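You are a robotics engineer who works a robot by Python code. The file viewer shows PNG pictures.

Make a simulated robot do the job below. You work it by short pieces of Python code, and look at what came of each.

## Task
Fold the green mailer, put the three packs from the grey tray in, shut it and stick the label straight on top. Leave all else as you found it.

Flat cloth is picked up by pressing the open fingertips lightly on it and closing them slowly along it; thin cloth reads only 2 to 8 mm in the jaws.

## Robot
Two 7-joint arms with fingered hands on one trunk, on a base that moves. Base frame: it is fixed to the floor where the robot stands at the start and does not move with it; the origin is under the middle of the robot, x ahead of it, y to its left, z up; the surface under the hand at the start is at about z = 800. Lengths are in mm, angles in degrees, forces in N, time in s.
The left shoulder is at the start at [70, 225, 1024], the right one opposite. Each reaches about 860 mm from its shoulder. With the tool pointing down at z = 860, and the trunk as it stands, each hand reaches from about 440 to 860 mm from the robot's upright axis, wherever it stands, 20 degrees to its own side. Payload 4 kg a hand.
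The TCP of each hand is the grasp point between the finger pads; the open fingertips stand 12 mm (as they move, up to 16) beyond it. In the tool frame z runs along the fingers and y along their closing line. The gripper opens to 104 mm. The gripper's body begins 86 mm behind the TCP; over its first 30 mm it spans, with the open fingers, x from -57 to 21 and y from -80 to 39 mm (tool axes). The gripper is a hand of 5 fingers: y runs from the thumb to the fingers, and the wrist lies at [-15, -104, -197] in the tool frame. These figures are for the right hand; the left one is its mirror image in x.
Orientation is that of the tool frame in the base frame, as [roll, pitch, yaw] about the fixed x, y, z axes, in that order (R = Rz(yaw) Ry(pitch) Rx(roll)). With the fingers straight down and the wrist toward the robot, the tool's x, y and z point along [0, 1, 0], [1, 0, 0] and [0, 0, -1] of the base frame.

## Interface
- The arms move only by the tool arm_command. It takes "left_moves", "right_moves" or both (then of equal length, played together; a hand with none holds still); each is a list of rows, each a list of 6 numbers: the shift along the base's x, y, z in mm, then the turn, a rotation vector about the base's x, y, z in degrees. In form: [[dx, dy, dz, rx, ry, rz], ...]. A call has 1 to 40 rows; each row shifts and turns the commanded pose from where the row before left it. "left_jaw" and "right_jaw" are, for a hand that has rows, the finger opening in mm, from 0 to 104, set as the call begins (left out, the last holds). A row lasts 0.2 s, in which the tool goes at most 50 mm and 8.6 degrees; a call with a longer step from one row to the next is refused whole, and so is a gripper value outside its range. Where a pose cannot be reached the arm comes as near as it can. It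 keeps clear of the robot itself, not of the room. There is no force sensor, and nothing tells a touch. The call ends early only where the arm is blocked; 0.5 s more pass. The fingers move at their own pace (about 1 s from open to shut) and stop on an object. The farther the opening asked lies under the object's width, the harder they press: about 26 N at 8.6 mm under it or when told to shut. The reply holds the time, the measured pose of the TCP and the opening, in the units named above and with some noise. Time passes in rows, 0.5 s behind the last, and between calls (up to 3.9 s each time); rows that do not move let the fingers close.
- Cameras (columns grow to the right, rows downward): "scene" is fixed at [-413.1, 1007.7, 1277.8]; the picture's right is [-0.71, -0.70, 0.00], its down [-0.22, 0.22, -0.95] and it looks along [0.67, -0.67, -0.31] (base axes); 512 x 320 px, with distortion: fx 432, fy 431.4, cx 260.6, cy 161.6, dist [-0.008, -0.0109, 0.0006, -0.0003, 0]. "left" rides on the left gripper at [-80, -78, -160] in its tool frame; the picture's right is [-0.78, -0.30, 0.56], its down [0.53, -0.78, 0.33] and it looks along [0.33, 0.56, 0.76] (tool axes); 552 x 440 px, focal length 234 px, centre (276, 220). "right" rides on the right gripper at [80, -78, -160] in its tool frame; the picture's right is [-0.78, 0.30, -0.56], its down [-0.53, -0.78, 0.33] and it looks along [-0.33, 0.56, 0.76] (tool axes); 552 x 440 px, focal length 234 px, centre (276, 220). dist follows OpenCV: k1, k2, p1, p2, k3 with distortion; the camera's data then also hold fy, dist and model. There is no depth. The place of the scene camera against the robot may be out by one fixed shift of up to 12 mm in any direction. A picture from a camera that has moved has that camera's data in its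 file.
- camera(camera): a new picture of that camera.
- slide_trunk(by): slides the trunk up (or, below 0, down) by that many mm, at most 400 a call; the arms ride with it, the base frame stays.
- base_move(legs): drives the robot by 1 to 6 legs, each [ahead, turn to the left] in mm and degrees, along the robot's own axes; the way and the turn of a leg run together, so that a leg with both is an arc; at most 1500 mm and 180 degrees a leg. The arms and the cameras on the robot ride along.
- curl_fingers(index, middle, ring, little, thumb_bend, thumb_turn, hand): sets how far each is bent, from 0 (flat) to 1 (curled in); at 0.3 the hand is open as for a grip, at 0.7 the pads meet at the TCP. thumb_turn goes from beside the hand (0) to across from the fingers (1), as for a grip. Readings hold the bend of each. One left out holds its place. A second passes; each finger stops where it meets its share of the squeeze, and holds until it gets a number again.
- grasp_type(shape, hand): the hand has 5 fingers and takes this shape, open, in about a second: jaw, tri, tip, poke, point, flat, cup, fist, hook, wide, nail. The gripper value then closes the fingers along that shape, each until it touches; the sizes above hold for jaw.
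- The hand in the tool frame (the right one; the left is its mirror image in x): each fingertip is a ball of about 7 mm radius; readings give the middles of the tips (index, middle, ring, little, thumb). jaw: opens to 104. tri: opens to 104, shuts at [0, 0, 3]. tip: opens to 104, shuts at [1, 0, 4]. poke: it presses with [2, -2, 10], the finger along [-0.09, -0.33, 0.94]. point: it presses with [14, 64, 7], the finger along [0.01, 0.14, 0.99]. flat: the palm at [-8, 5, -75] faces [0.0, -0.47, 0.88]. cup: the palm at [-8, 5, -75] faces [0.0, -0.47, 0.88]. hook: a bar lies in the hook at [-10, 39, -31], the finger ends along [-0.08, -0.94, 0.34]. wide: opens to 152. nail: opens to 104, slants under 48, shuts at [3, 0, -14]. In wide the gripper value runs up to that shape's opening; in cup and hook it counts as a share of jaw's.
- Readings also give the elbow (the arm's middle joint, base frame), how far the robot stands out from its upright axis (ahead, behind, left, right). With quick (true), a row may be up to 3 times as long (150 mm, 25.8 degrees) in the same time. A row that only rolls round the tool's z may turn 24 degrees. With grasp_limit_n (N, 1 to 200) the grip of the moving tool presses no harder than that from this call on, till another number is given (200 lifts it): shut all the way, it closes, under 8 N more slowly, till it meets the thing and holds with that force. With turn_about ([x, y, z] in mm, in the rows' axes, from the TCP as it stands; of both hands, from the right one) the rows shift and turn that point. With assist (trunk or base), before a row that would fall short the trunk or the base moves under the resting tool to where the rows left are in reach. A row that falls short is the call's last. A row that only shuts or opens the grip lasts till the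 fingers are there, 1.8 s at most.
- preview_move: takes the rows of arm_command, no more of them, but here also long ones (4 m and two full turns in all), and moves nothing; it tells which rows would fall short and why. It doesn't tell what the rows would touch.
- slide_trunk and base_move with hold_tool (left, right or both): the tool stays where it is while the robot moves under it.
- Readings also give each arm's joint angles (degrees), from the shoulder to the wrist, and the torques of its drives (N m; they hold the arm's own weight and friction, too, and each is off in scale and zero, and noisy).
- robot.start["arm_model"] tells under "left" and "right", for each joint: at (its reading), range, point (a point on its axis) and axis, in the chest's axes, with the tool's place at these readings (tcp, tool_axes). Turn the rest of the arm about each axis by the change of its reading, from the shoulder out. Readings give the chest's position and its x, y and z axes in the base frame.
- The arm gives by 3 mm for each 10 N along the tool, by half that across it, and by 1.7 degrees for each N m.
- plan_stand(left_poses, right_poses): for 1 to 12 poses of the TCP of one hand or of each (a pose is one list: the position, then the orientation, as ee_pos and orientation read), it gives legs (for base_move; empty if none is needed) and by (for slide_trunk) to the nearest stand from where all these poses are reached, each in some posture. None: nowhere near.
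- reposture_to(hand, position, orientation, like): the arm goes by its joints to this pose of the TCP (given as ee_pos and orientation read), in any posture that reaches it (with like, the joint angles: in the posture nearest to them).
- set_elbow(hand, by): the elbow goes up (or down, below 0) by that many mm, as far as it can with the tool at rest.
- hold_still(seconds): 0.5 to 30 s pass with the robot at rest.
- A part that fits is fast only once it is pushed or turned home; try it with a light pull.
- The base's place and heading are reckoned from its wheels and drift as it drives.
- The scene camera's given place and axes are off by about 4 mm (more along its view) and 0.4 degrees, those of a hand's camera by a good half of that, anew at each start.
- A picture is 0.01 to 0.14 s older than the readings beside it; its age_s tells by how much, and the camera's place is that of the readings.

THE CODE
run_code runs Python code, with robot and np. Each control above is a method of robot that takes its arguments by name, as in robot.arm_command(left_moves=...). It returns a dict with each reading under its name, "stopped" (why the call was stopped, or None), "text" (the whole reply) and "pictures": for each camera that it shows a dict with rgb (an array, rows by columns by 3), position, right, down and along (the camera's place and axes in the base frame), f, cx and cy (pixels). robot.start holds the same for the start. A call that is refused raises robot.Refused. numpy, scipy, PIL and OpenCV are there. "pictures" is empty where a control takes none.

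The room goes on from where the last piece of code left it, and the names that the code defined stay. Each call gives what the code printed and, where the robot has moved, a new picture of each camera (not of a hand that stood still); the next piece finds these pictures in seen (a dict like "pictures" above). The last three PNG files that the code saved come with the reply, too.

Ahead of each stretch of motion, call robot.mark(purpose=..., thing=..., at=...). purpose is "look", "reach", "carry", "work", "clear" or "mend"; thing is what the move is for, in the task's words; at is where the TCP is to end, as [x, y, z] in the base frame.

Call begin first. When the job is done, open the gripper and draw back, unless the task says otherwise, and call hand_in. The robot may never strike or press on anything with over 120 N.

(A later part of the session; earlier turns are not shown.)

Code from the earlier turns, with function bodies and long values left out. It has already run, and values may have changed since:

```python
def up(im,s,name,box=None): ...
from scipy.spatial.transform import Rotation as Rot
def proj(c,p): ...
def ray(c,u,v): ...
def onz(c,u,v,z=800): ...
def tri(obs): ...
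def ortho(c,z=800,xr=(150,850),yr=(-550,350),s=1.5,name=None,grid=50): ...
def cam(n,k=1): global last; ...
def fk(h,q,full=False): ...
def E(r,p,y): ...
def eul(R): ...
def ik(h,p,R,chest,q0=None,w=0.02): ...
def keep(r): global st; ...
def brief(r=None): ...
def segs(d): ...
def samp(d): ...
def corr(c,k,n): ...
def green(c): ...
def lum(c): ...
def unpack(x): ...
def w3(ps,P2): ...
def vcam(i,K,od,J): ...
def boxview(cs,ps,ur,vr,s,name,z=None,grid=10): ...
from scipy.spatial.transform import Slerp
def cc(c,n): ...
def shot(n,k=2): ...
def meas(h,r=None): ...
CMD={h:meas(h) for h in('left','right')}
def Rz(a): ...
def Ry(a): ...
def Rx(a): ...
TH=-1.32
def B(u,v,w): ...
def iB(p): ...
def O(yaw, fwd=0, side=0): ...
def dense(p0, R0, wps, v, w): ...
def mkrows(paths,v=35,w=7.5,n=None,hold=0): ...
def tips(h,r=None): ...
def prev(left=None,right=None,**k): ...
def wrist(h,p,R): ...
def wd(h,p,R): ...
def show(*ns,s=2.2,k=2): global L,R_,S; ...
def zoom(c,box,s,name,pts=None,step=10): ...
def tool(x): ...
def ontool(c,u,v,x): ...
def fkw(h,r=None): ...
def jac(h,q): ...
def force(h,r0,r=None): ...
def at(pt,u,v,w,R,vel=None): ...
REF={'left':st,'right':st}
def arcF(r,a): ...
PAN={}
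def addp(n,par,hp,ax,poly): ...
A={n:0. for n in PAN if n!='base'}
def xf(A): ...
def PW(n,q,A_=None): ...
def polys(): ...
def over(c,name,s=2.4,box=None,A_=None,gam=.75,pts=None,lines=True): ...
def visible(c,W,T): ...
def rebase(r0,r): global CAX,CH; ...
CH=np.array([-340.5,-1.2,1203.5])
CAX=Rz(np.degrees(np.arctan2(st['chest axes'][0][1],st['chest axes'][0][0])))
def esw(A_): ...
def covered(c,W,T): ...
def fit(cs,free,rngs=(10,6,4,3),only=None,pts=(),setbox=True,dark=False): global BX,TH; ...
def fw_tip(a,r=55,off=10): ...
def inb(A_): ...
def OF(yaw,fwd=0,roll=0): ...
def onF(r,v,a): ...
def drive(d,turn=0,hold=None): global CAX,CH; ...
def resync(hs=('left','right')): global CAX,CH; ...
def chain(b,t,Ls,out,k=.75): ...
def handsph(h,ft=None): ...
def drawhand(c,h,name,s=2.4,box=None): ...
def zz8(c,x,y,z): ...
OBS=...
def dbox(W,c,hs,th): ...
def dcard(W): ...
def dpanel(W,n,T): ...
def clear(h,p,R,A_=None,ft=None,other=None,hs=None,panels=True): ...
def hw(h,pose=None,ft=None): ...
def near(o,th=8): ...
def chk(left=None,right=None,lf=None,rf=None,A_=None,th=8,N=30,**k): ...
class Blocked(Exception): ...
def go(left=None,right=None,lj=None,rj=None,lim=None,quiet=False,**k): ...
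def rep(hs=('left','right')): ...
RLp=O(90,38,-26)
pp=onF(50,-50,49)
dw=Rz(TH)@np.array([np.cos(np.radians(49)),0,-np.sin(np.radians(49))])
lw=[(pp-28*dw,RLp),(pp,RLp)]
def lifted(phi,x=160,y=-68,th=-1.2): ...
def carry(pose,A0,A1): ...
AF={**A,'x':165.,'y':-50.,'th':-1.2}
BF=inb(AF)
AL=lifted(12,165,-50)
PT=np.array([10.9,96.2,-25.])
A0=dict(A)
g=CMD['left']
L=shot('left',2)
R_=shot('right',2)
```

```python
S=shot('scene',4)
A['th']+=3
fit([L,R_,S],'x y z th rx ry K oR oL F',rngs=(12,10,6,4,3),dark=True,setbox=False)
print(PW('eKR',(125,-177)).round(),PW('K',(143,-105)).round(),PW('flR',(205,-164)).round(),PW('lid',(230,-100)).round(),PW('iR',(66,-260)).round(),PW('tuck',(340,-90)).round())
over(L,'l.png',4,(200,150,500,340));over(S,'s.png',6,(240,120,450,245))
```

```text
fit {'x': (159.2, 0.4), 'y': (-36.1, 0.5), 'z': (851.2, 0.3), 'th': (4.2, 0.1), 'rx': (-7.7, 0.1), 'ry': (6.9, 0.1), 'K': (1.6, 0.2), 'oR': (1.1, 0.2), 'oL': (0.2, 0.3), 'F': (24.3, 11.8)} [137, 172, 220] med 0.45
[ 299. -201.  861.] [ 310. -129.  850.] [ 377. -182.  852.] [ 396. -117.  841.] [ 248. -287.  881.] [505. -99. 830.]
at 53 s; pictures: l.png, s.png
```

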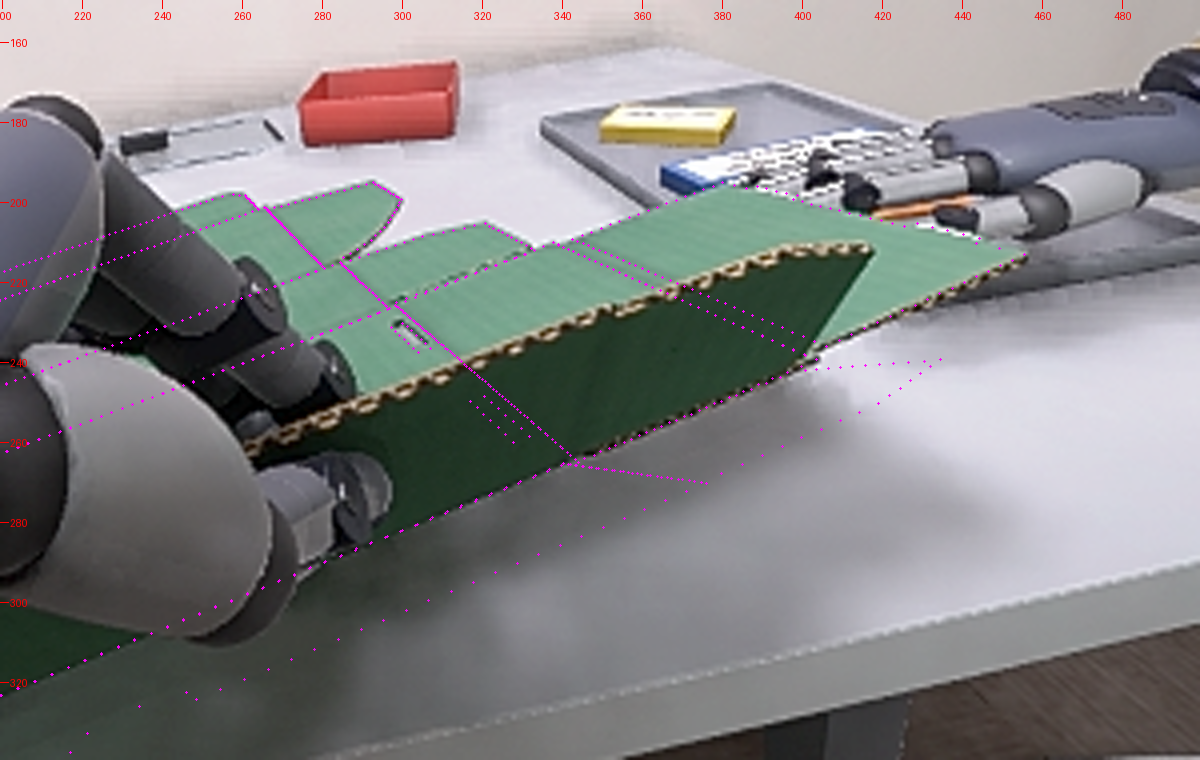

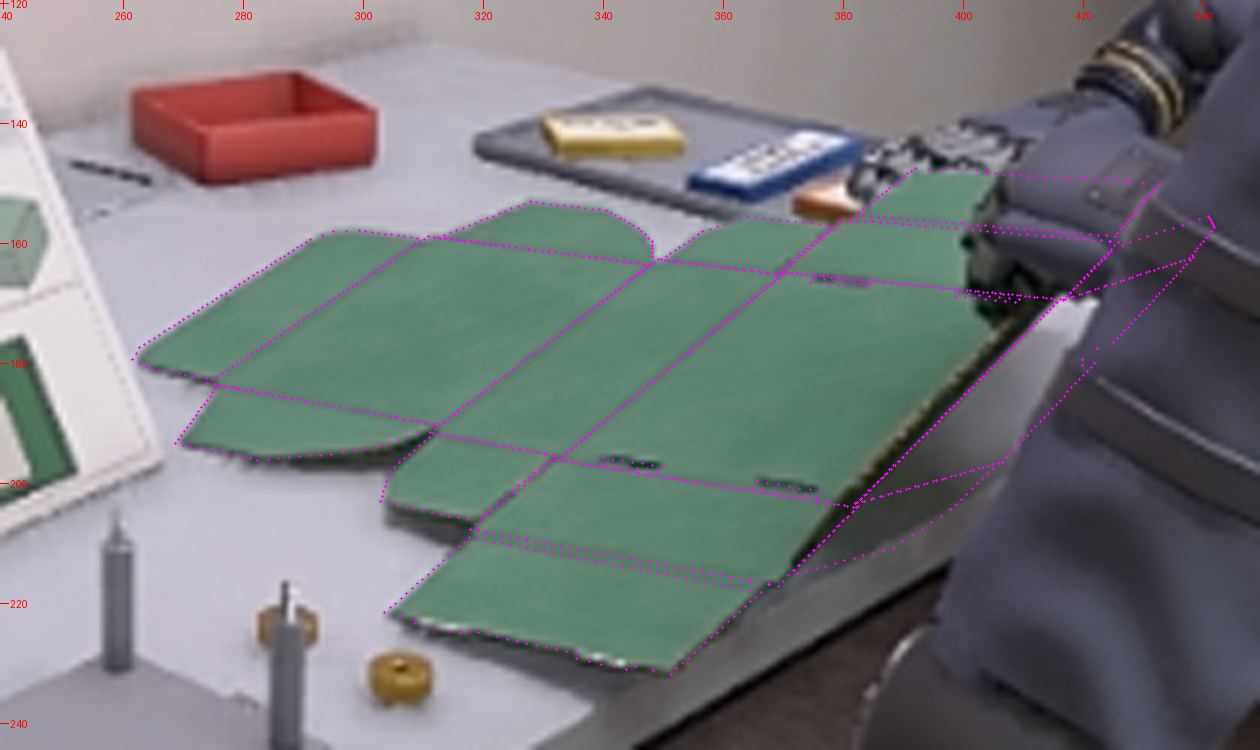

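```python
from scipy.optimize import minimize
A['F']=49;ALf=dict(A)
AF={**A,'x':158.,'y':-42.,'z':803.5,'th':4.5,'rx':0,'ry':0,'K':0,'oR':0,'oL':0}
def OR(th,yaw,fwd=0,roll=0):
    return Rz(th)@E(180,0,yaw)@Rx(-fwd)@Rot.from_rotvec(np.radians(roll)*np.array([0,.777,.629])).as_matrix()
def inside_d(q,P_):
    a=P_[:,:2];b=np.roll(a,-1,0);ab=b-a;d=q[:,None,:2]-a;f=np.clip((d*ab).sum(-1)/(ab*ab).sum(-1),0,1);dist=np.linalg.norm(d-f[...,None]*ab,axis=-1).min(1)
    y=q[:,1,None];cr=((a[:,1]>y)!=(b[:,1]>y))&(q[:,0,None]<a[:,0]+(y-a[:,1])*ab[:,0]/np.where(ab[:,1]==0,1e-9,ab[:,1]))
    return np.where(cr.sum(1)%2==1,-dist,dist)
def pen(W,r,n,T,side=-1):
    # depth by which spheres pass through panel n from the given side (-1: outer face)
    R,t=T[n];q=(W-t)@R;e=inside_d(q,PAN[n]['poly']);dz=r+1.5-side*(q[:,2]+1.5)
    return np.maximum(0,np.minimum(dz,r-e))
HSr=handsph('right')
def shoulder(h):return CH+CAX@np.array([70,-225 if h=='right' else 225,0])
def poseK(x,a,A_):
    T=xf({**A_,'K':a});R=OR(A_['th'],*x[:3]);Rk,tk=T['K']
    return Rk@np.array([71.5+x[3],x[4],-11.])+tk-R@PT,R,T
def costK(x,a,xp,A_,dbg=False):
    p,R,T=poseK(x,a,A_);C,r,nm=HSr;W=C@R.T+p
    c={n:pen(W,r,n,T).max() for n in('K','lid','eKR','flR')}
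    ob={k:(dbox(W,*OBS[k])-r).min() for k in('table','tray','packs')}
    d=np.linalg.norm(wrist('right',p,R)-shoulder('right'))
    J=(c['K']**2+c['lid']**2)*.3+c['eKR']**2*(.01 if a<75 else .5)+c['flR']**2*.01+sum(max(0,8-v)**2 for v in ob.values())+max(0,d-618)**2
    J+=((x-xp)**2*[.004,.004,.004,.004,.01]).sum()+.002*x[2]**2+max(0,-92-x[4])**2+max(0,58-x[3])**2+.003*(x[3]-(85 if a<100 else 66))**2
    if dbg:return {k:round(v,1) for k,v in {**c,**ob}.items()},round(d)
    return J
xp=np.array([168,20,0,82,-88.]);KP={};q=st['right_joint angles']
for a in (14,25,40,55,70,85,100,115,130,146):
    s=minimize(costK,xp,args=(a,xp,AF),method='Powell',options=dict(xtol=.1,ftol=1e-3));xp=s.x;KP[a]=xp
    p,R,_=poseK(xp,a,AF);q,e,el=ik('right',p,R,CH,q)
    print(a,xp.round(),costK(xp,a,xp,AF,True),q.round(),round(e,1))
```

```text
14 [166.  24.  -6.  92. -94.] ({'K': np.float64(0.0), 'lid': np.float64(5.1), 'eKR': np.float64(17.5), 'flR': np.float64(14.7), 'table': np.float64(7.2), 'tray': np.float64(13.3), 'packs': np.float64(9.1)}, 618) [ 44.  26. -37.  39. -72.  72.  74.] 0.0
25 [168.  25.  -7.  93. -94.] ({'K': np.float64(0.0), 'lid': np.float64(4.9), 'eKR': np.float64(17.8), 'flR': np.float64(16.1), 'table': np.float64(23.1), 'tray': np.float64(26.1), 'packs': np.float64(22.0)}, 618) [ 45.  26. -37.  39. -71.  75.  73.] 0.0
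40 [171.  28.  -4.  92. -93.] ({'K': np.float64(0.0), 'lid': np.float64(4.5), 'eKR': np.float64(11.9), 'flR': np.float64(15.1), 'table': np.float64(39.2), 'tray': np.float64(35.7), 'packs': np.float64(30.1)}, 618) [ 46.  27. -37.  39. -69.  80.  75.] 0.0
55 [174.  31.   8.  92. -91.] ({'K': np.float64(0.0), 'lid': np.float64(3.4), 'eKR': np.float64(2.5), 'flR': np.float64(11.1), 'table': np.float64(49.0), 'tray': np.float64(37.8), 'packs': np.float64(32.0)}, 618) [ 46.  27. -38.  39. -67.  86.  85.] 0.0
70 [178.  34.   7.  90. -92.] ({'K': np.float64(0.0), 'lid': np.float64(1.2), 'eKR': np.float64(0.0), 'flR': np.float64(4.7), 'table': np.float64(50.2), 'tray': np.float64(37.8), 'packs': np.float64(31.8)}, 618) [ 45.  27. -37.  39. -65.  91.  81.] 0.0
85 [180.  34.   5.  88. -92.] ({'K': np.float64(0.0), 'lid': np.float64(0.0), 'eKR': np.float64(0.0), 'flR': np.float64(0.9), 'table': np.float64(56.2), 'tray': np.float64(43.4), 'packs': np.float64(38.5)}, 603) [ 41.  30. -36.  47. -64.  90.  82.] 0.0
100 [180.  34.   3.  78. -92.] ({'K': np.float64(0.0), 'lid': np.float64(0.0), 'eKR': np.float64(0.0), 'flR': np.float64(0.0), 'table': np.float64(49.2), 'tray': np.float64(36.2), 'packs': np.float64(38.9)}, 589) [ 37.  33. -35.  54. -63.  87.  82.] 0.0
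115 [180.  34.   2.  73. -92.] ({'K': np.float64(0.0), 'lid': np.float64(0.0), 'eKR': np.float64(0.0), 'flR': np.float64(0.0), 'table': np.float64(40.8), 'tray': np.float64(27.9), 'packs': np.float64(42.0)}, 578) [ 33.  35. -34.  59. -63.  86.  81.] 0.0
130 [181.  35.   1.  69. -92.] ({'K': np.float64(0.0), 'lid': np.float64(0.0), 'eKR': np.float64(0.0), 'flR': np.float64(0.6), 'table': np.float64(28.6), 'tray': np.float64(15.9), 'packs': np.float64(41.3)}, 577) [ 31.  35. -34.  59. -62.  86.  78.] 0.0
146 [183.  33.  -0.  67. -92.] ({'K': np.float64(0.0), 'lid': np.float64(0.0), 'eKR': np.float64(0.0), 'flR': np.float64(1.3), 'table': np.float64(18.4), 'tray': np.float64(8.0), 'packs': np.float64(41.0)}, 578) [ 30.  35. -35.  59. -64.  87.  76.] 0.0
at 53 s; pictures: none, as the robot has not moved
```

```python
p14,R14,_=poseK(KP[14],15,AF)
bk=R14@np.array([0,.777,.629]);bk[2]=0;bk/=np.linalg.norm(bk)
Rin=OR(4.5,164,21,-4);t14=p14+R14@PT
rw=[(t14-130*bk+[0,0,18]-Rin@PT,Rin),(t14-60*bk+[0,0,5]-Rin@PT,Rin),(p14,R14)]
print(t14,tips('right')[0])
chk(right=rw,A_=ALf);prev(right=rw)
```

```text
[ 327.82520481 -122.47528485  816.66128611] [ 255.38026693 -309.17300991  851.90588325]
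 chk right {'packs': (5.4, 'wrist', 0.87), 'flR': (6.0, 'ring1', 1.0)}
7 rows: ['every row is in reach']
at 53 s; pictures: scene
```

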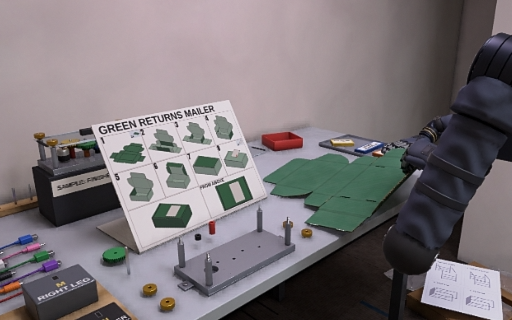

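```python
robot.mark(purpose='reach',thing='green mailer back wall',at=p14.tolist())
go(right=rw,v=25)
L=shot('left',2);R_=shot('right',2);S=shot('scene',3)
over(L,'l.png',4,(200,150,500,340),lines=False);over(R_,'r.png',2.2);over(S,'s.png',6,(240,120,450,245))
```

```text
r t 55.2 tcp [ 150.3 -165.5  -48.1] err [ 0.7  0.8 -0.9] fk [ 0.1  0.2 -0.1] [-0.1  0.3  0. ] gap 96.1 idx [151.7 -85.7  12.7] mid [175.1 -79.7  12.3] th [ 112.6 -123.5   13.2] q [44, 26, -38, 39, -71, 72, 74]
at 55 s; pictures: scene, right, l.png, r.png, s.png
```

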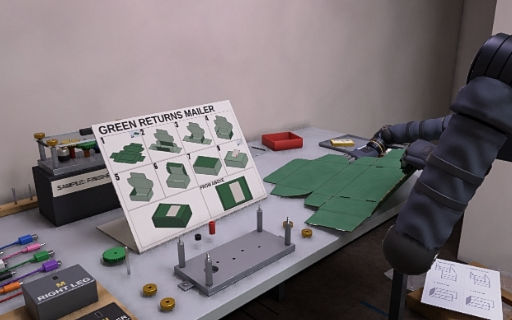

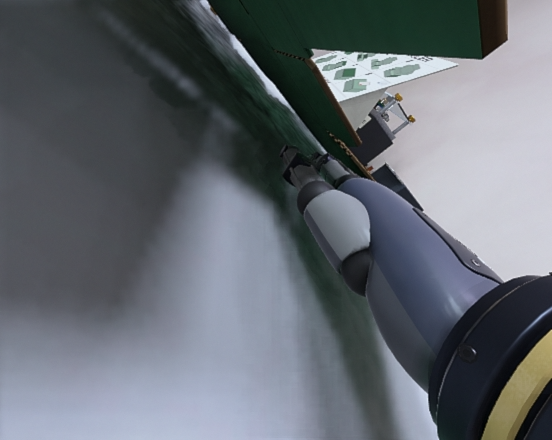

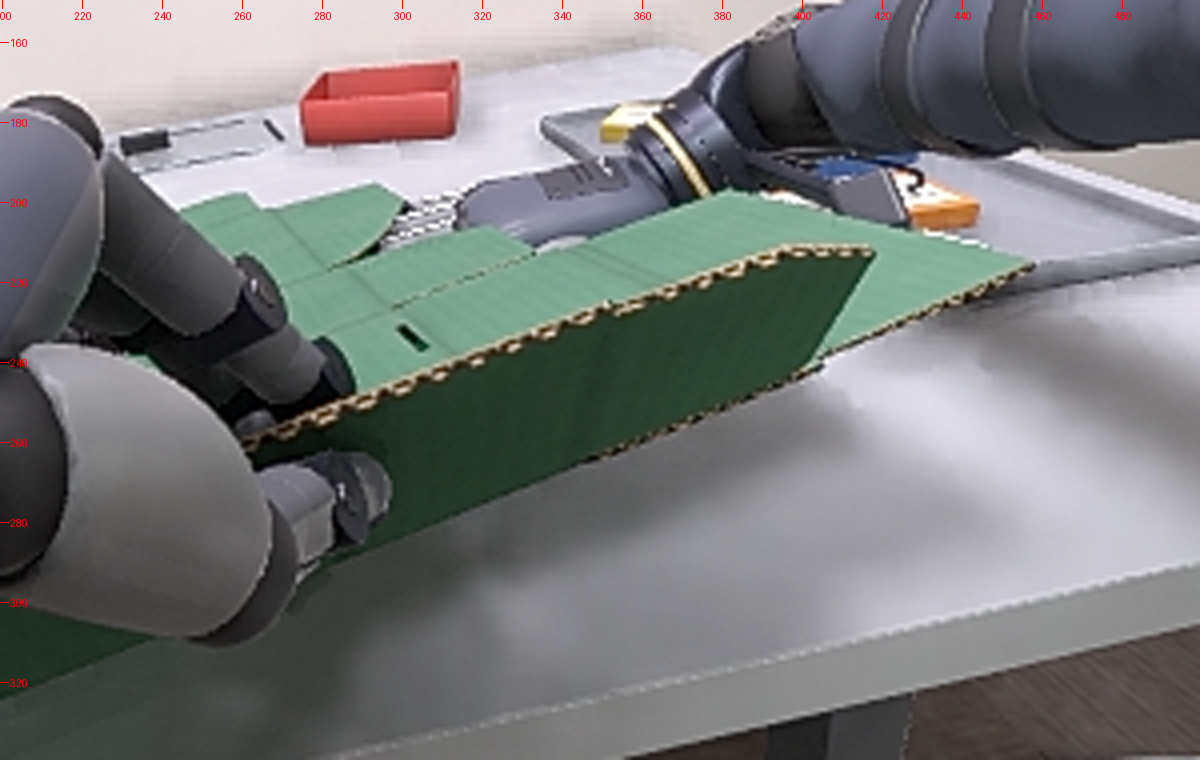

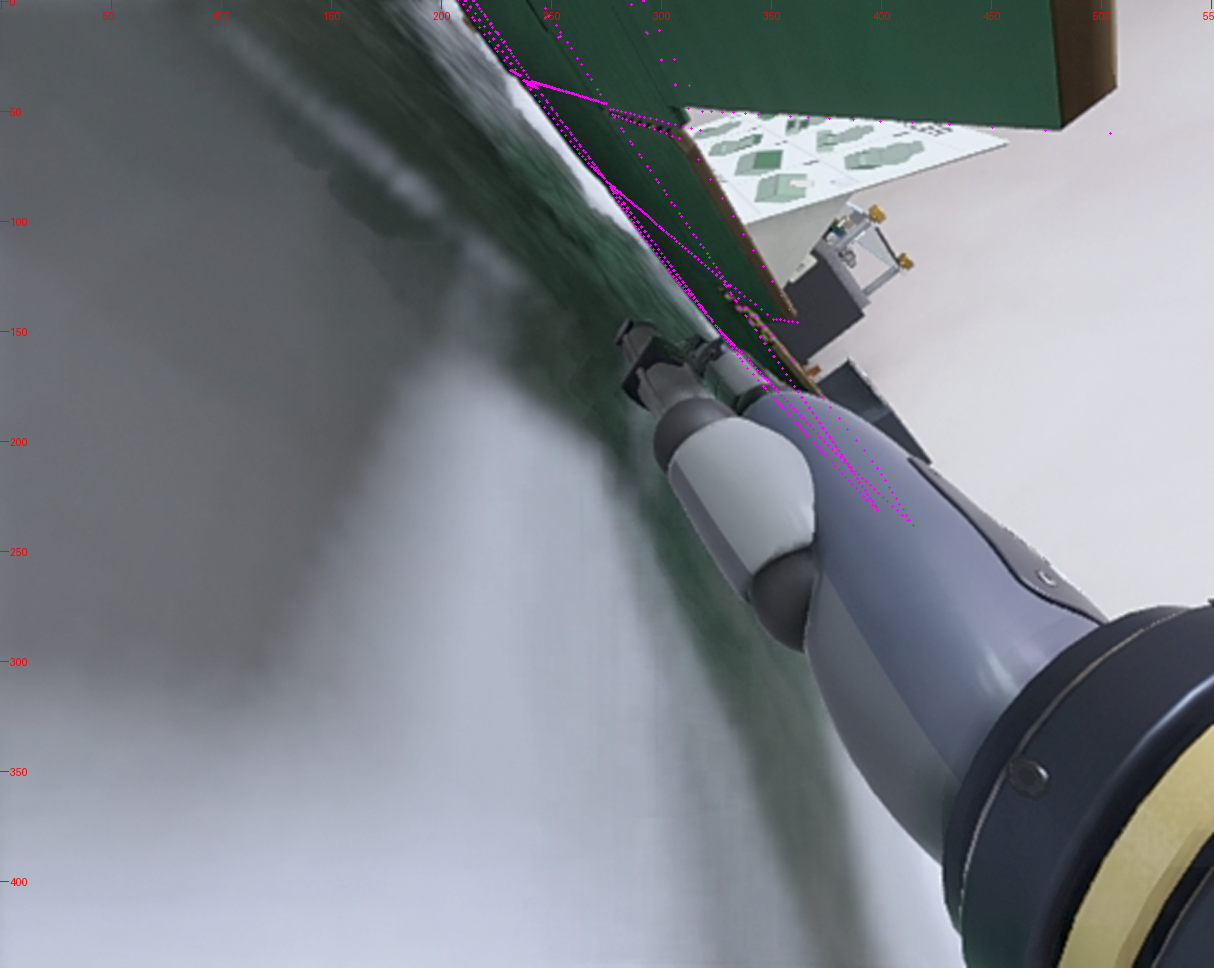

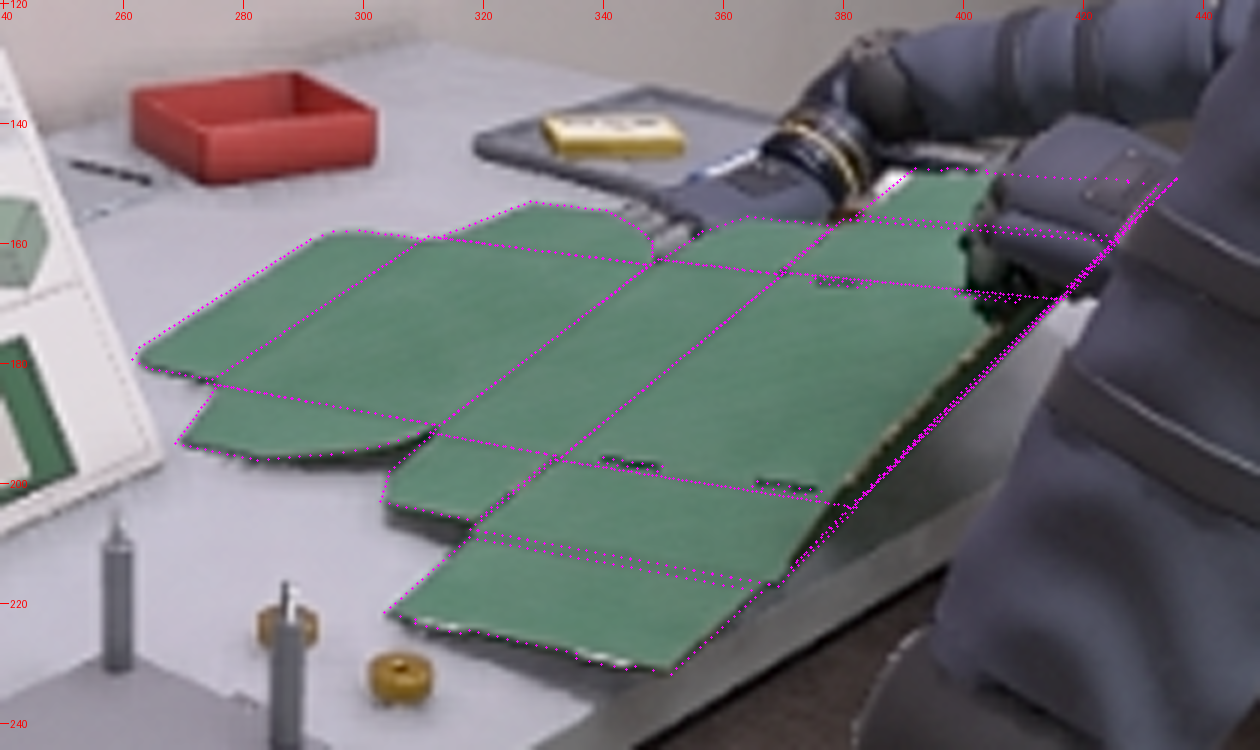

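```python
print('cam',R_['position'].round(),PW('iR',(66,-262)).round(),PW('iR',(66,-262),AF).round(),PW('iR',(40,-264),AF).round())
FT_hold=np.array([[-6.7,58.6,3.3],[10.6,59.3,3.9],[28.4,60.1,-1.1],[42.9,57.1,-18.8],[-40,56,-47]])
HSl=handsph('left',FT_hold);PM=np.array([10.6,59.3,3.9])
A146={**AF,'K':146};BF=inb(AF);p146,R146,_=poseK(KP[146],146,AF)
for yaw in (90,70):
  for fw in (15,22,30):
    for u in (0,-10,-20):
        R=Rz(4.5)@E(180,0,yaw)@Rx(-fw)@Ry(-5);p=BF(u,-50,7)-R@PM
        c=clear('left',p,R,A146,hs=HSl,other=hw('right',(p146,R146)))
        print(yaw,fw,u,{k:c[k] for k in('F','K','lid','tuck','flR','hand')},((FT_hold@R.T+p)[:,2]-803.5).round(1))
```

```text
cam [ 224. -322.  862.] [ 248. -289.  881.] [ 244. -298.  804.] [ 219. -302.  804.]
90 15 0 {'F': (9.7, 'th1'), 'K': (5.3, 'mid2'), 'lid': (-12.0, 'palm'), 'tuck': (-9.1, 'wrist'), 'flR': (-3.0, 'th3'), 'hand': (26.3, 'th3')} [ 8.9  7.  10.5 25.6 59.4]
90 15 -10 {'F': (8.9, 'th1'), 'K': (14.9, 'mid2'), 'lid': (-6.5, 'palm'), 'tuck': (-3.0, 'wrist'), 'flR': (-0.7, 'th3'), 'hand': (36.0, 'th3')} [ 8.9  7.  10.5 25.6 59.4]
90 15 -20 {'F': (8.1, 'th1'), 'K': (24.3, 'mid2'), 'lid': (-0.9, 'palm'), 'tuck': (4.5, 'wrist'), 'flR': (3.9, 'th3'), 'hand': (42.4, 'th3')} [ 8.9  7.  10.5 25.6 59.4]
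90 22 0 {'F': (-4.7, 'th1'), 'K': (8.5, 'mid2'), 'lid': (-5.6, 'mid1'), 'tuck': (16.7, 'wrist'), 'flR': (-0.7, 'th3'), 'hand': (31.8, 'th3')} [ 8.7  7.  10.5 24.5 56.9]
90 22 -10 {'F': (-4.6, 'th1'), 'K': (17.5, 'mid2'), 'lid': (-0.1, 'mid1'), 'tuck': (22.4, 'wrist'), 'flR': (3.9, 'th3'), 'hand': (39.6, 'idx3')} [ 8.7  7.  10.5 24.5 56.9]
90 22 -20 {'F': (-4.2, 'th1'), 'K': (26.6, 'mid2'), 'lid': (5.5, 'mid1'), 'tuck': (25.1, 'palm'), 'flR': (9.0, 'th3'), 'hand': (45.5, 'th3')} [ 8.7  7.  10.5 24.5 56.9]
90 30 0 {'F': (-17.6, 'th1'), 'K': (11.6, 'mid2'), 'lid': (-0.3, 'mid1'), 'tuck': (38.0, 'palm'), 'flR': (5.0, 'th3'), 'hand': (34.4, 'idx3')} [ 8.5  7.  10.4 23.  53.1]
90 30 -10 {'F': (-16.9, 'th1'), 'K': (20.0, 'mid2'), 'lid': (5.3, 'mid1'), 'tuck': (37.6, 'palm'), 'flR': (10.2, 'th3'), 'hand': (40.8, 'idx3')} [ 8.5  7.  10.4 23.  53.1]
90 30 -20 {'F': (-14.5, 'th1'), 'K': (29.0, 'mid2'), 'lid': (10.9, 'mid1'), 'tuck': (37.4, 'palm'), 'flR': (15.6, 'th3'), 'hand': (47.5, 'idx3')} [ 8.5  7.  10.4 23.  53.1]
70 15 0 {'F': (10.3, 'th1'), 'K': (1.8, 'ring2'), 'lid': (-14.1, 'palm'), 'tuck': (-21.7, 'wrist'), 'flR': (8.0, 'th3'), 'hand': (35.6, 'mid2')} [ 8.9  7.  10.5 25.6 59.4]
70 15 -10 {'F': (9.0, 'th1'), 'K': (11.0, 'ring2'), 'lid': (-9.8, 'palm'), 'tuck': (-13.1, 'wrist'), 'flR': (11.3, 'th3'), 'hand': (40.5, 'mid2')} [ 8.9  7.  10.5 25.6 59.4]
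70 15 -20 {'F': (7.8, 'th1'), 'K': (20.3, 'ring2'), 'lid': (-4.2, 'palm'), 'tuck': (-7.3, 'wrist'), 'flR': (15.5, 'th3'), 'hand': (46.5, 'mid2')} [ 8.9  7.  10.5 25.6 59.4]
70 22 0 {'F': (-5.0, 'th1'), 'K': (4.8, 'ring2'), 'lid': (-6.9, 'mid1'), 'tuck': (5.7, 'wrist'), 'flR': (12.8, 'th3'), 'hand': (37.5, 'mid2')} [ 8.7  7.  10.5 24.5 56.9]
70 22 -10 {'F': (-4.6, 'th1'), 'K': (13.6, 'ring2'), 'lid': (-1.3, 'mid1'), 'tuck': (12.4, 'wrist'), 'flR': (16.7, 'th3'), 'hand': (42.3, 'mid2')} [ 8.7  7.  10.5 24.5 56.9]
70 22 -20 {'F': (-4.0, 'th1'), 'K': (22.7, 'ring2'), 'lid': (4.3, 'mid1'), 'tuck': (18.0, 'wrist'), 'flR': (21.1, 'th3'), 'hand': (48.4, 'mid2')} [ 8.7  7.  10.5 24.5 56.9]
70 30 0 {'F': (-17.0, 'th1'), 'K': (8.2, 'ring2'), 'lid': (-1.7, 'mid1'), 'tuck': (33.5, 'wrist'), 'flR': (19.0, 'th3'), 'hand': (39.3, 'idx3')} [ 8.5  7.  10.4 23.  53.1]
70 30 -10 {'F': (-16.1, 'th1'), 'K': (16.4, 'ring2'), 'lid': (3.9, 'mid1'), 'tuck': (37.9, 'palm'), 'flR': (23.3, 'th3'), 'hand': (44.5, 'mid2')} [ 8.5  7.  10.4 23.  53.1]
70 30 -20 {'F': (-15.1, 'th1'), 'K': (25.5, 'ring2'), 'lid': (9.5, 'mid1'), 'tuck': (37.6, 'palm'), 'flR': (28.0, 'th3'), 'hand': (50.7, 'mid2')} [ 8.5  7.  10.4 23.  53.1]
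at 55 s; pictures: none, as the robot has not moved
```

```python
AF.update(y=-39.);BF=inb(AF)
g=CMD['left'];tg=carry(g,ALf,AF);print(tg[0],eul(tg[1]),eul(RLp))
robot.mark(purpose='carry',thing='green mailer',at=tg[0].tolist())
prev(left=[(tg[0]+[0,0,2],tg[1])])
go(left=[(tg[0]+[0,0,2],tg[1])],v=15,w=3)
A.update(AF)
L=shot('left',2);R_=shot('right',2);S=shot('scene',3)
A.update(ry=-5,z=812);fit([L,R_,S],'x y z th rx ry K oR oL flR eKR',rngs=(12,10,6,4,3),dark=True,setbox=False)
over(L,'l.png',4,(200,150,500,340));over(R_,'r.png',2.2);over(S,'s.png',6,(240,120,450,245))
```

```text
[ 60.86395292 -95.11971096 846.87860233] [138.68491296  22.041314    71.68601046] [139.00087573  20.20872922  78.35884359]
2 rows: ['every row is in reach']
l t 56.7 tcp [-111.2  -36.6   45.1] err [ 1.6 -0.8 -0.3] fk [ 1.  -0.8  0.4] [0.  0.  0.2] gap 0.2 idx [-108.   -43.9   46. ] mid [-103.3  -29.7   41.7] th [-117.5  -38.3   39.1] q [13, 21, -88, 118, -61, -70, 100] 
fit {'x': (160.2, 0.3), 'y': (-37.2, 0.2), 'z': (814.8, 0.3), 'th': (5.1, 0.1), 'rx': (-2.2, 0.1), 'ry': (-7.5, 0.2), 'K': (2.3, 0.2), 'oR': (1.4, 0.2), 'oL': (3.1, 0.2), 'flR': (4.1, 0.7), 'eKR': (2.1, 0.6)} [143, 143, 190] med 0.44
at 57 s; pictures: scene, left, l.png, r.png, s.png
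```

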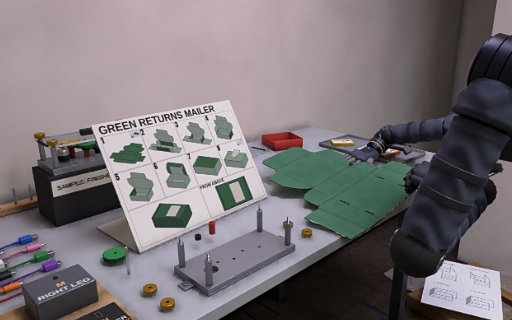

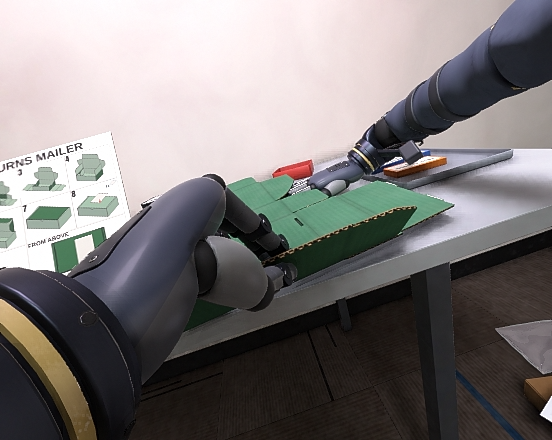

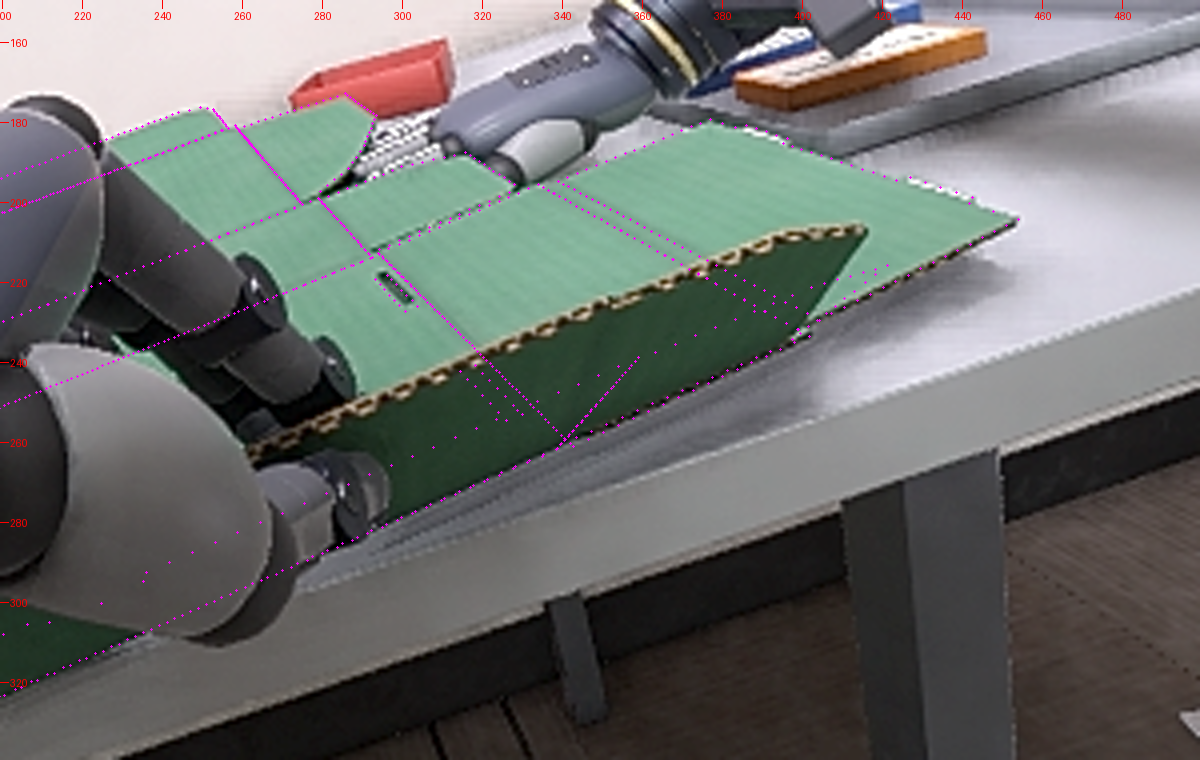

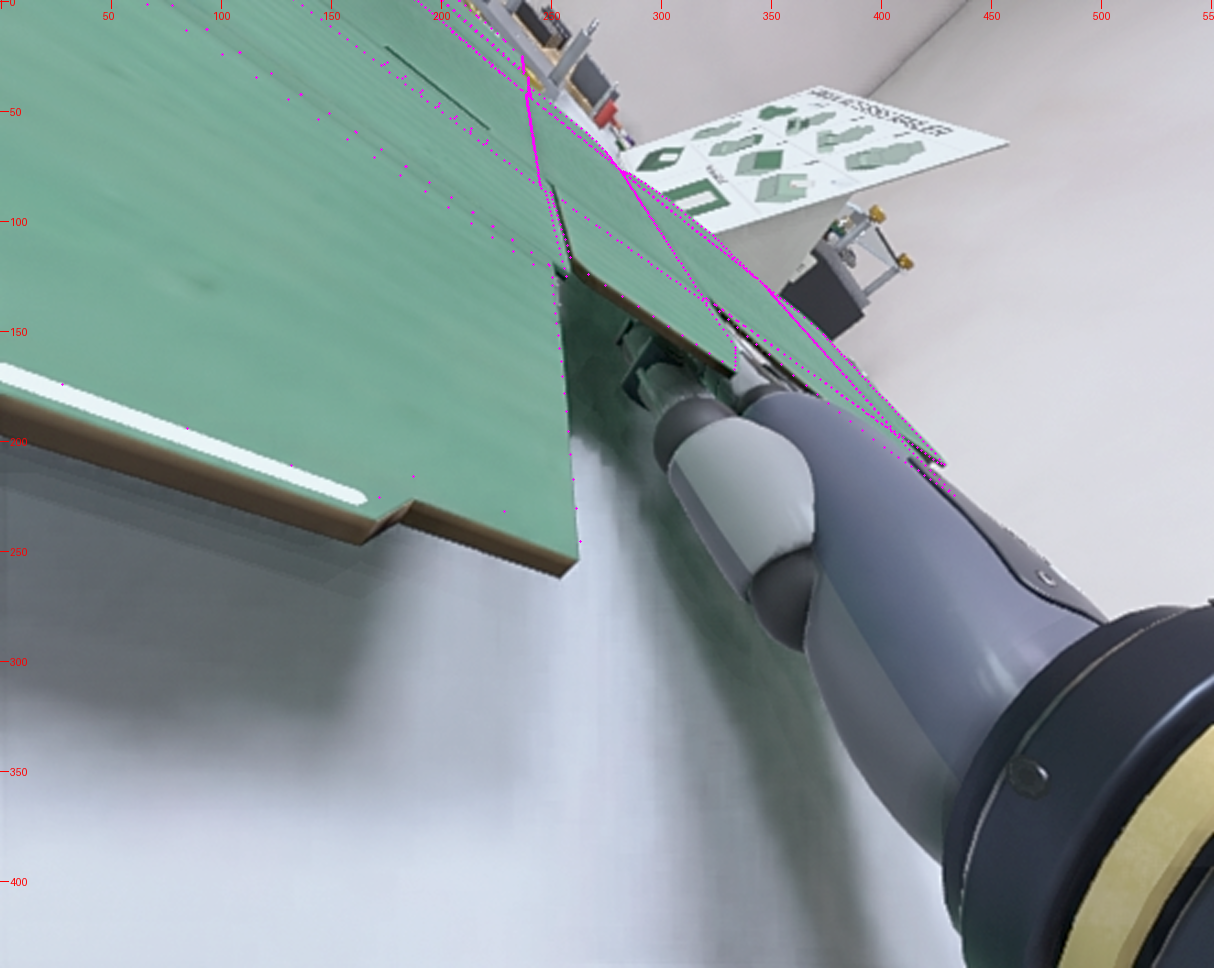

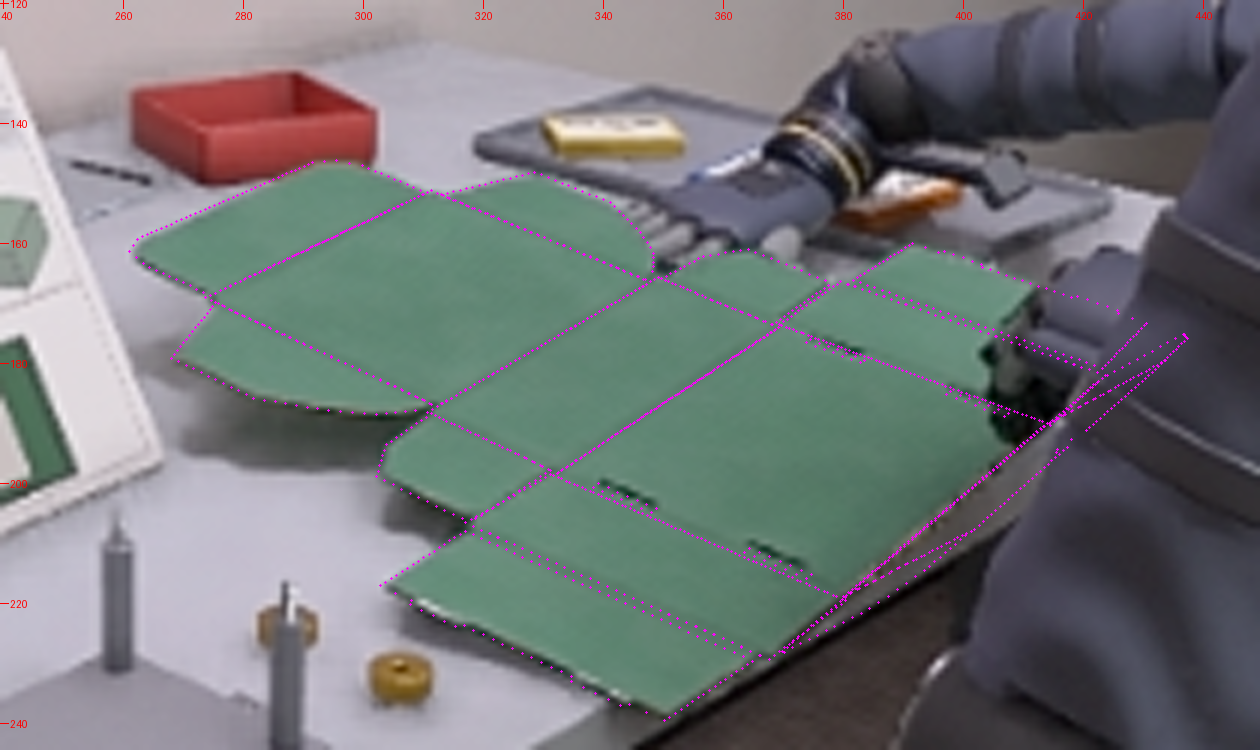

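```python
A['F']=49;AT=dict(A)
AF.update(x=160.5,y=-38.5,th=5.1);BF=inb(AF);BX=np.array([160.5,-38.5,803.5]);TH=5.1
g=CMD['left'];Rh=O(75,20,-5)
lw=[(g[0]+[-27,0,34],g[1]),(g[0]+[-22,-2,62],O(82,28,-15))]
robot.mark(purpose='reach',thing='green mailer base',at=(B(-10,-50,-2)-Rh@PM).tolist())
prev(left=lw)
go(left=[g]+lw,lj=50,v=14,w=4,hold=0)
keep(robot.curl_fingers(hand='left',index=.3,middle=.3,ring=.3,little=.3,thumb_bend=.7,thumb_turn=0))
print(st['left_fingertips'],st['left_bend'])
L=shot('left',2);R_=shot('right',2);S=shot('scene',3)
fit([L,R_,S],'x y z th rx ry K oR oL',rngs=(8,6,4,3),dark=True,setbox=False)
over(L,'l.png',2.2)
lw=[at(PM,-30,-50,62,Rh),at(PM,-10,-50,28,Rh)]
chk(left=lw,lf=FT_hold);prev(left=lw+[at(PM,-10,-50,0,Rh)])
```

```text
4 rows: ["left hand would fall short: row 3, 4 (row 3: the arm would meet the robot's body; short by 6.0 mm and 3.0 degrees; the last pose is in reach with the trunk moved by 50.0 mm; with assist the robot looks for a place from which the rows are in reach)"]
l t 58.3 tcp [-129.5  -46.8   89.8] err [ -3.2   0.5 -17.6] fk [ -3.3   0.4 -16.3] [-7.  -5.9 -2.7] gap 49.3 idx [-103.8  -57.6  106.8] mid [-97.7 -41.8 101.3] th [-155.7  -44.7   69.1] q [11, 16, -88, 127, -56, -80, 84] 
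["left hand out of reach, approached as far as the arm can: row 6 (row 6: the arm would meet the robot's body; short by 7.0 mm and 4.0 degrees)"]
Traceback (most recent call last):
  File "code52", line 8, in <module>
    go(left=[g]+lw,lj=50,v=14,w=4,hold=0)
    ~~^^^^^^^^^^^^^^^^^^^^^^^^^^^^^^^^^^^
  File "code43", line 53, in go
    print([l for l in r['text'].split('\n') if 'short' in l or 'stop' in l]);resync(list(rows));raise Blocked(r['stopped'])
                                                                                                ^^^^^^^^^^^^^^^^^^^^^^^^^^^
Blocked: None
at 58 s; pictures: scene, left
```

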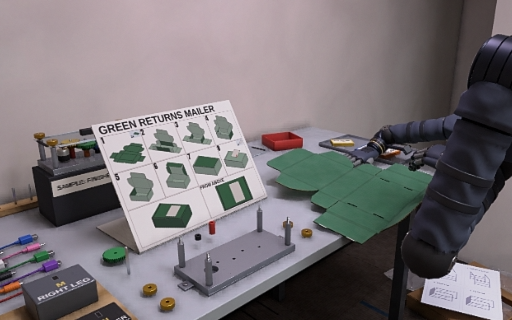

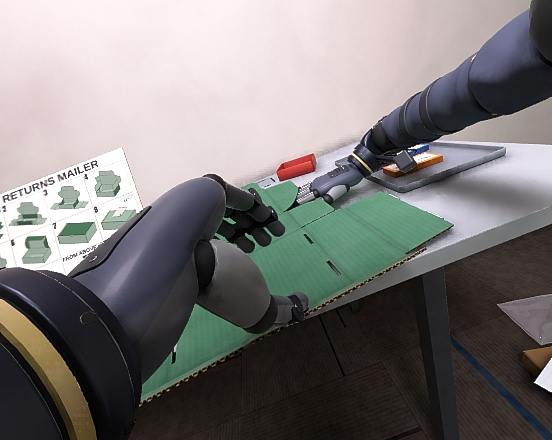

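```python
L=shot('left',2);R_=shot('right',2);S=shot('scene',4)
A['x']-=30
fit([L,R_,S],'x y z th rx ry K oR oL',rngs=(20,14,8,6,4,3),dark=True,setbox=False)
over(L,'l.png',2.2);over(R_,'r.png',2.2);over(S,'s.png',6,(240,120,450,260))
```

```text
fit {'x': (139.5, 0.2), 'y': (-41.2, 0.3), 'z': (812.7, 0.2), 'th': (6.6, 0.1), 'rx': (-1.5, 0.1), 'ry': (-7.5, 0.1), 'K': (3.1, 0.1), 'oR': (-0.0, 0.2), 'oL': (1.8, 0.3)} [130, 156, 227] med 0.51
at 58 s; pictures: l.png, r.png, s.png
```

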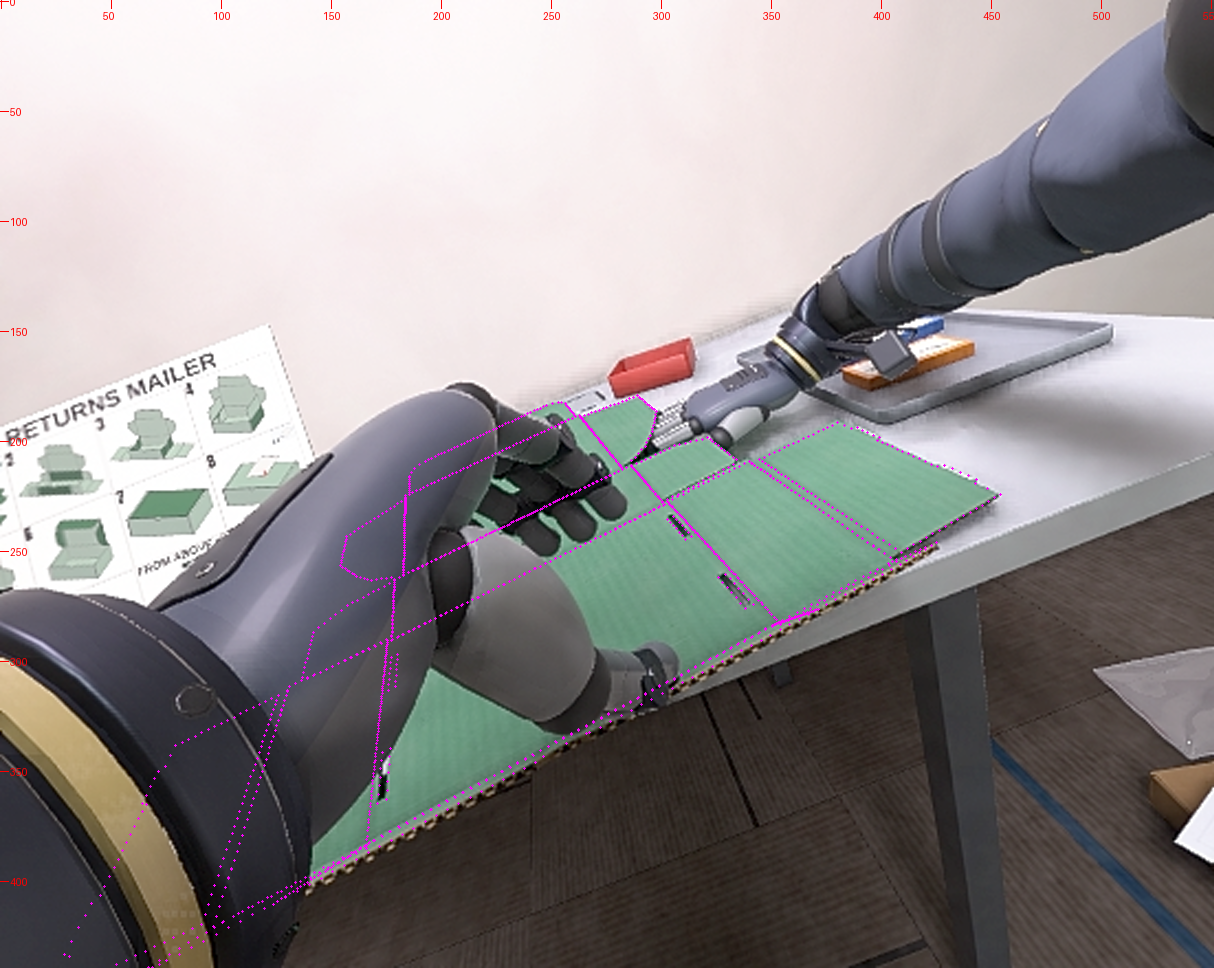

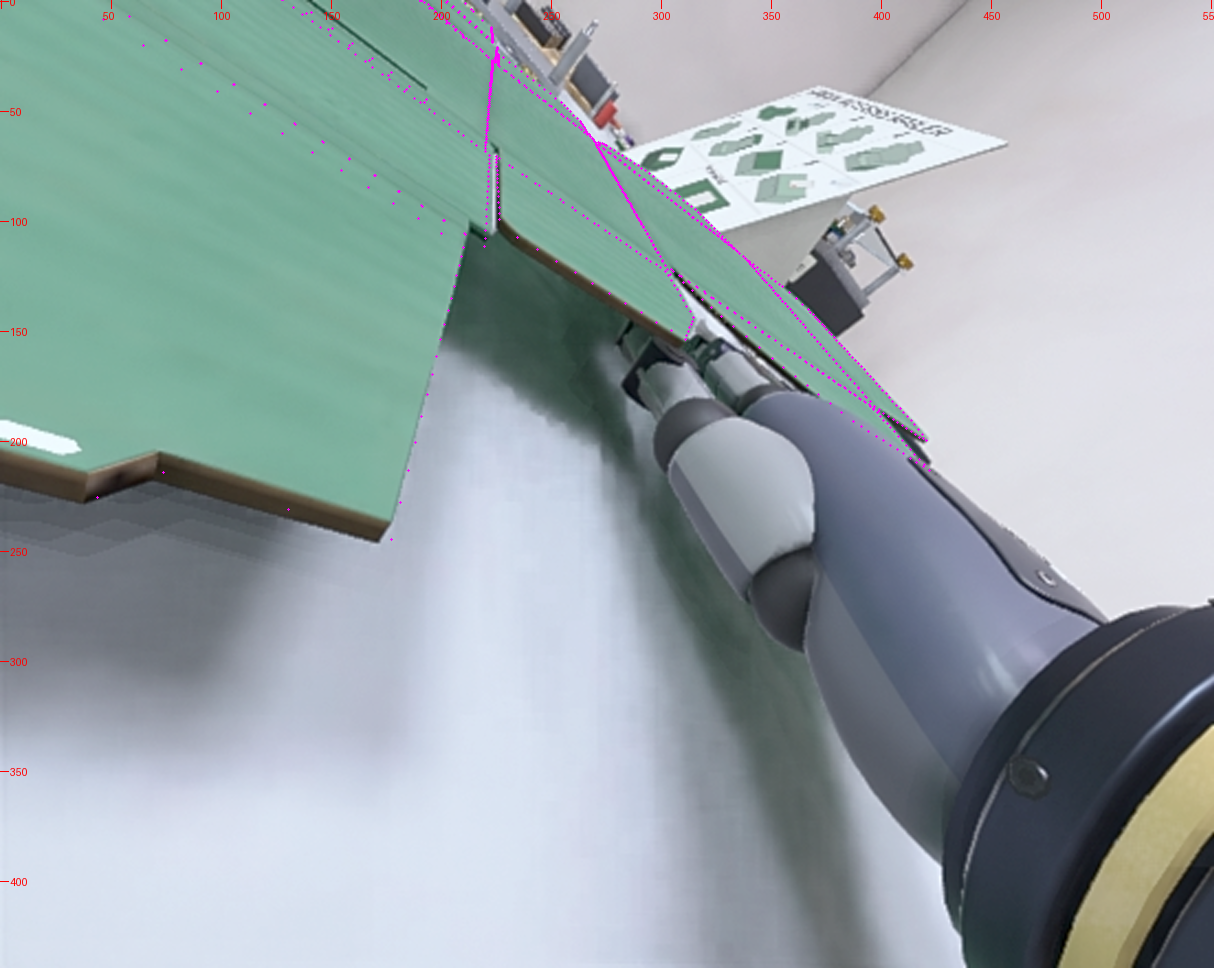

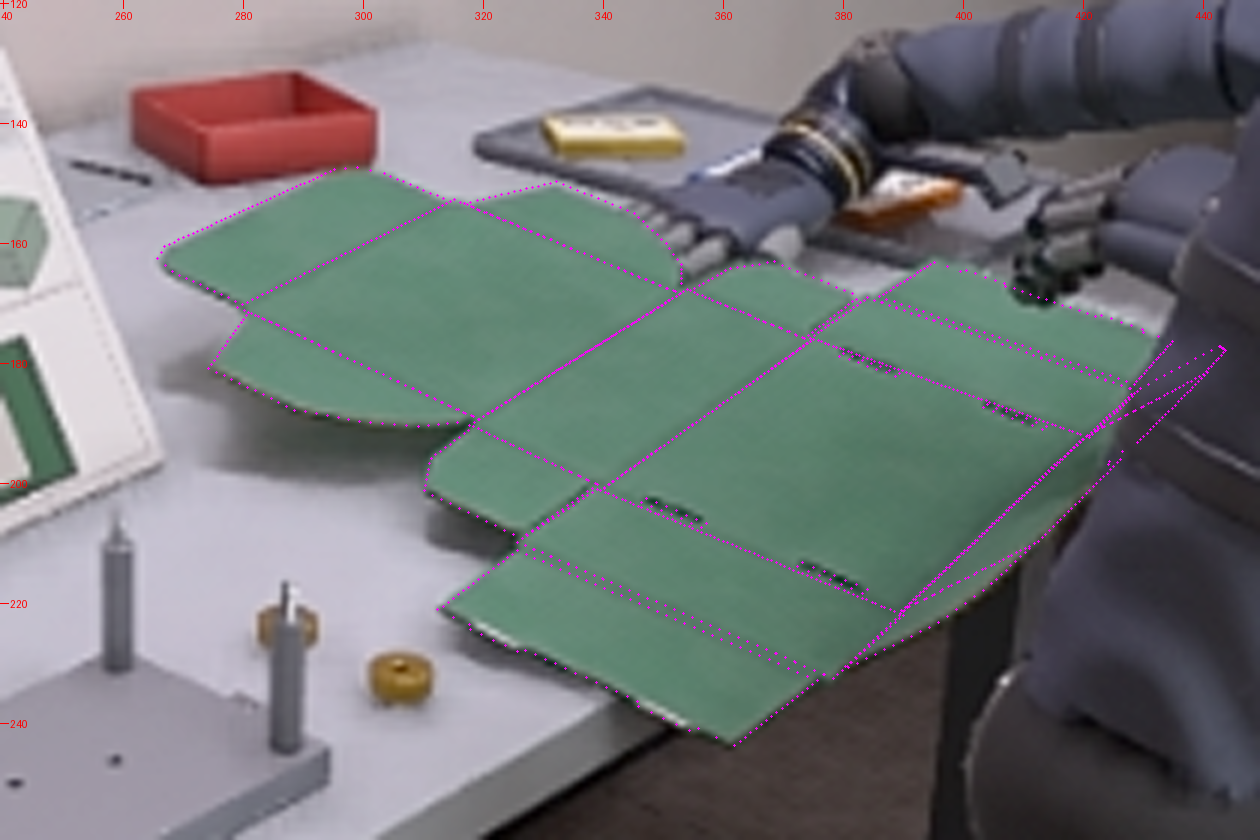

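```python
def ok(left=None,right=None,**k):
    r=prev(left=left,right=right,**k);assert 'every row' in r['text'],'unreachable'
A['F']=46
keep(robot.curl_fingers(hand='left',index=.3,middle=.3,ring=.3,little=.3,thumb_bend=.7,thumb_turn=0))
print(st['left_fingertips'],st['left_bend'])
AF.update(x=140.,y=-42.5,th=6.6,F=46);BF=inb(AF);BX=np.array([140,-42.5,803.5]);TH=6.6
Rh=O(72,20,-5)
lw=[at(PM,-45,-48,80,O(78,26,-12)),at(PM,-8,-50,32,Rh)]
chk(left=lw,lf=FT_hold);prev(left=lw+[at(PM,-5,-50,0,Rh)])
```

```text
[[-5.0, 54.1, 4.0], [11.3, 59.1, 4.1], [27.7, 59.5, 0.8], [43.6, 56.8, -18.6], [-34.2, -10.3, -0.1]] [0.34, 0.3, 0.3, 0.31, 0.72, 0.79]
 chk left {}
5 rows: ["left hand would fall short: row 1, 2 (row 1: the arm would meet the robot's body; short by 12.0 mm and 5.0 degrees; another posture of the arm reaches the last pose; with assist the robot looks for a place from which the rows are in reach)"]
at 60 s; pictures: scene, left
```

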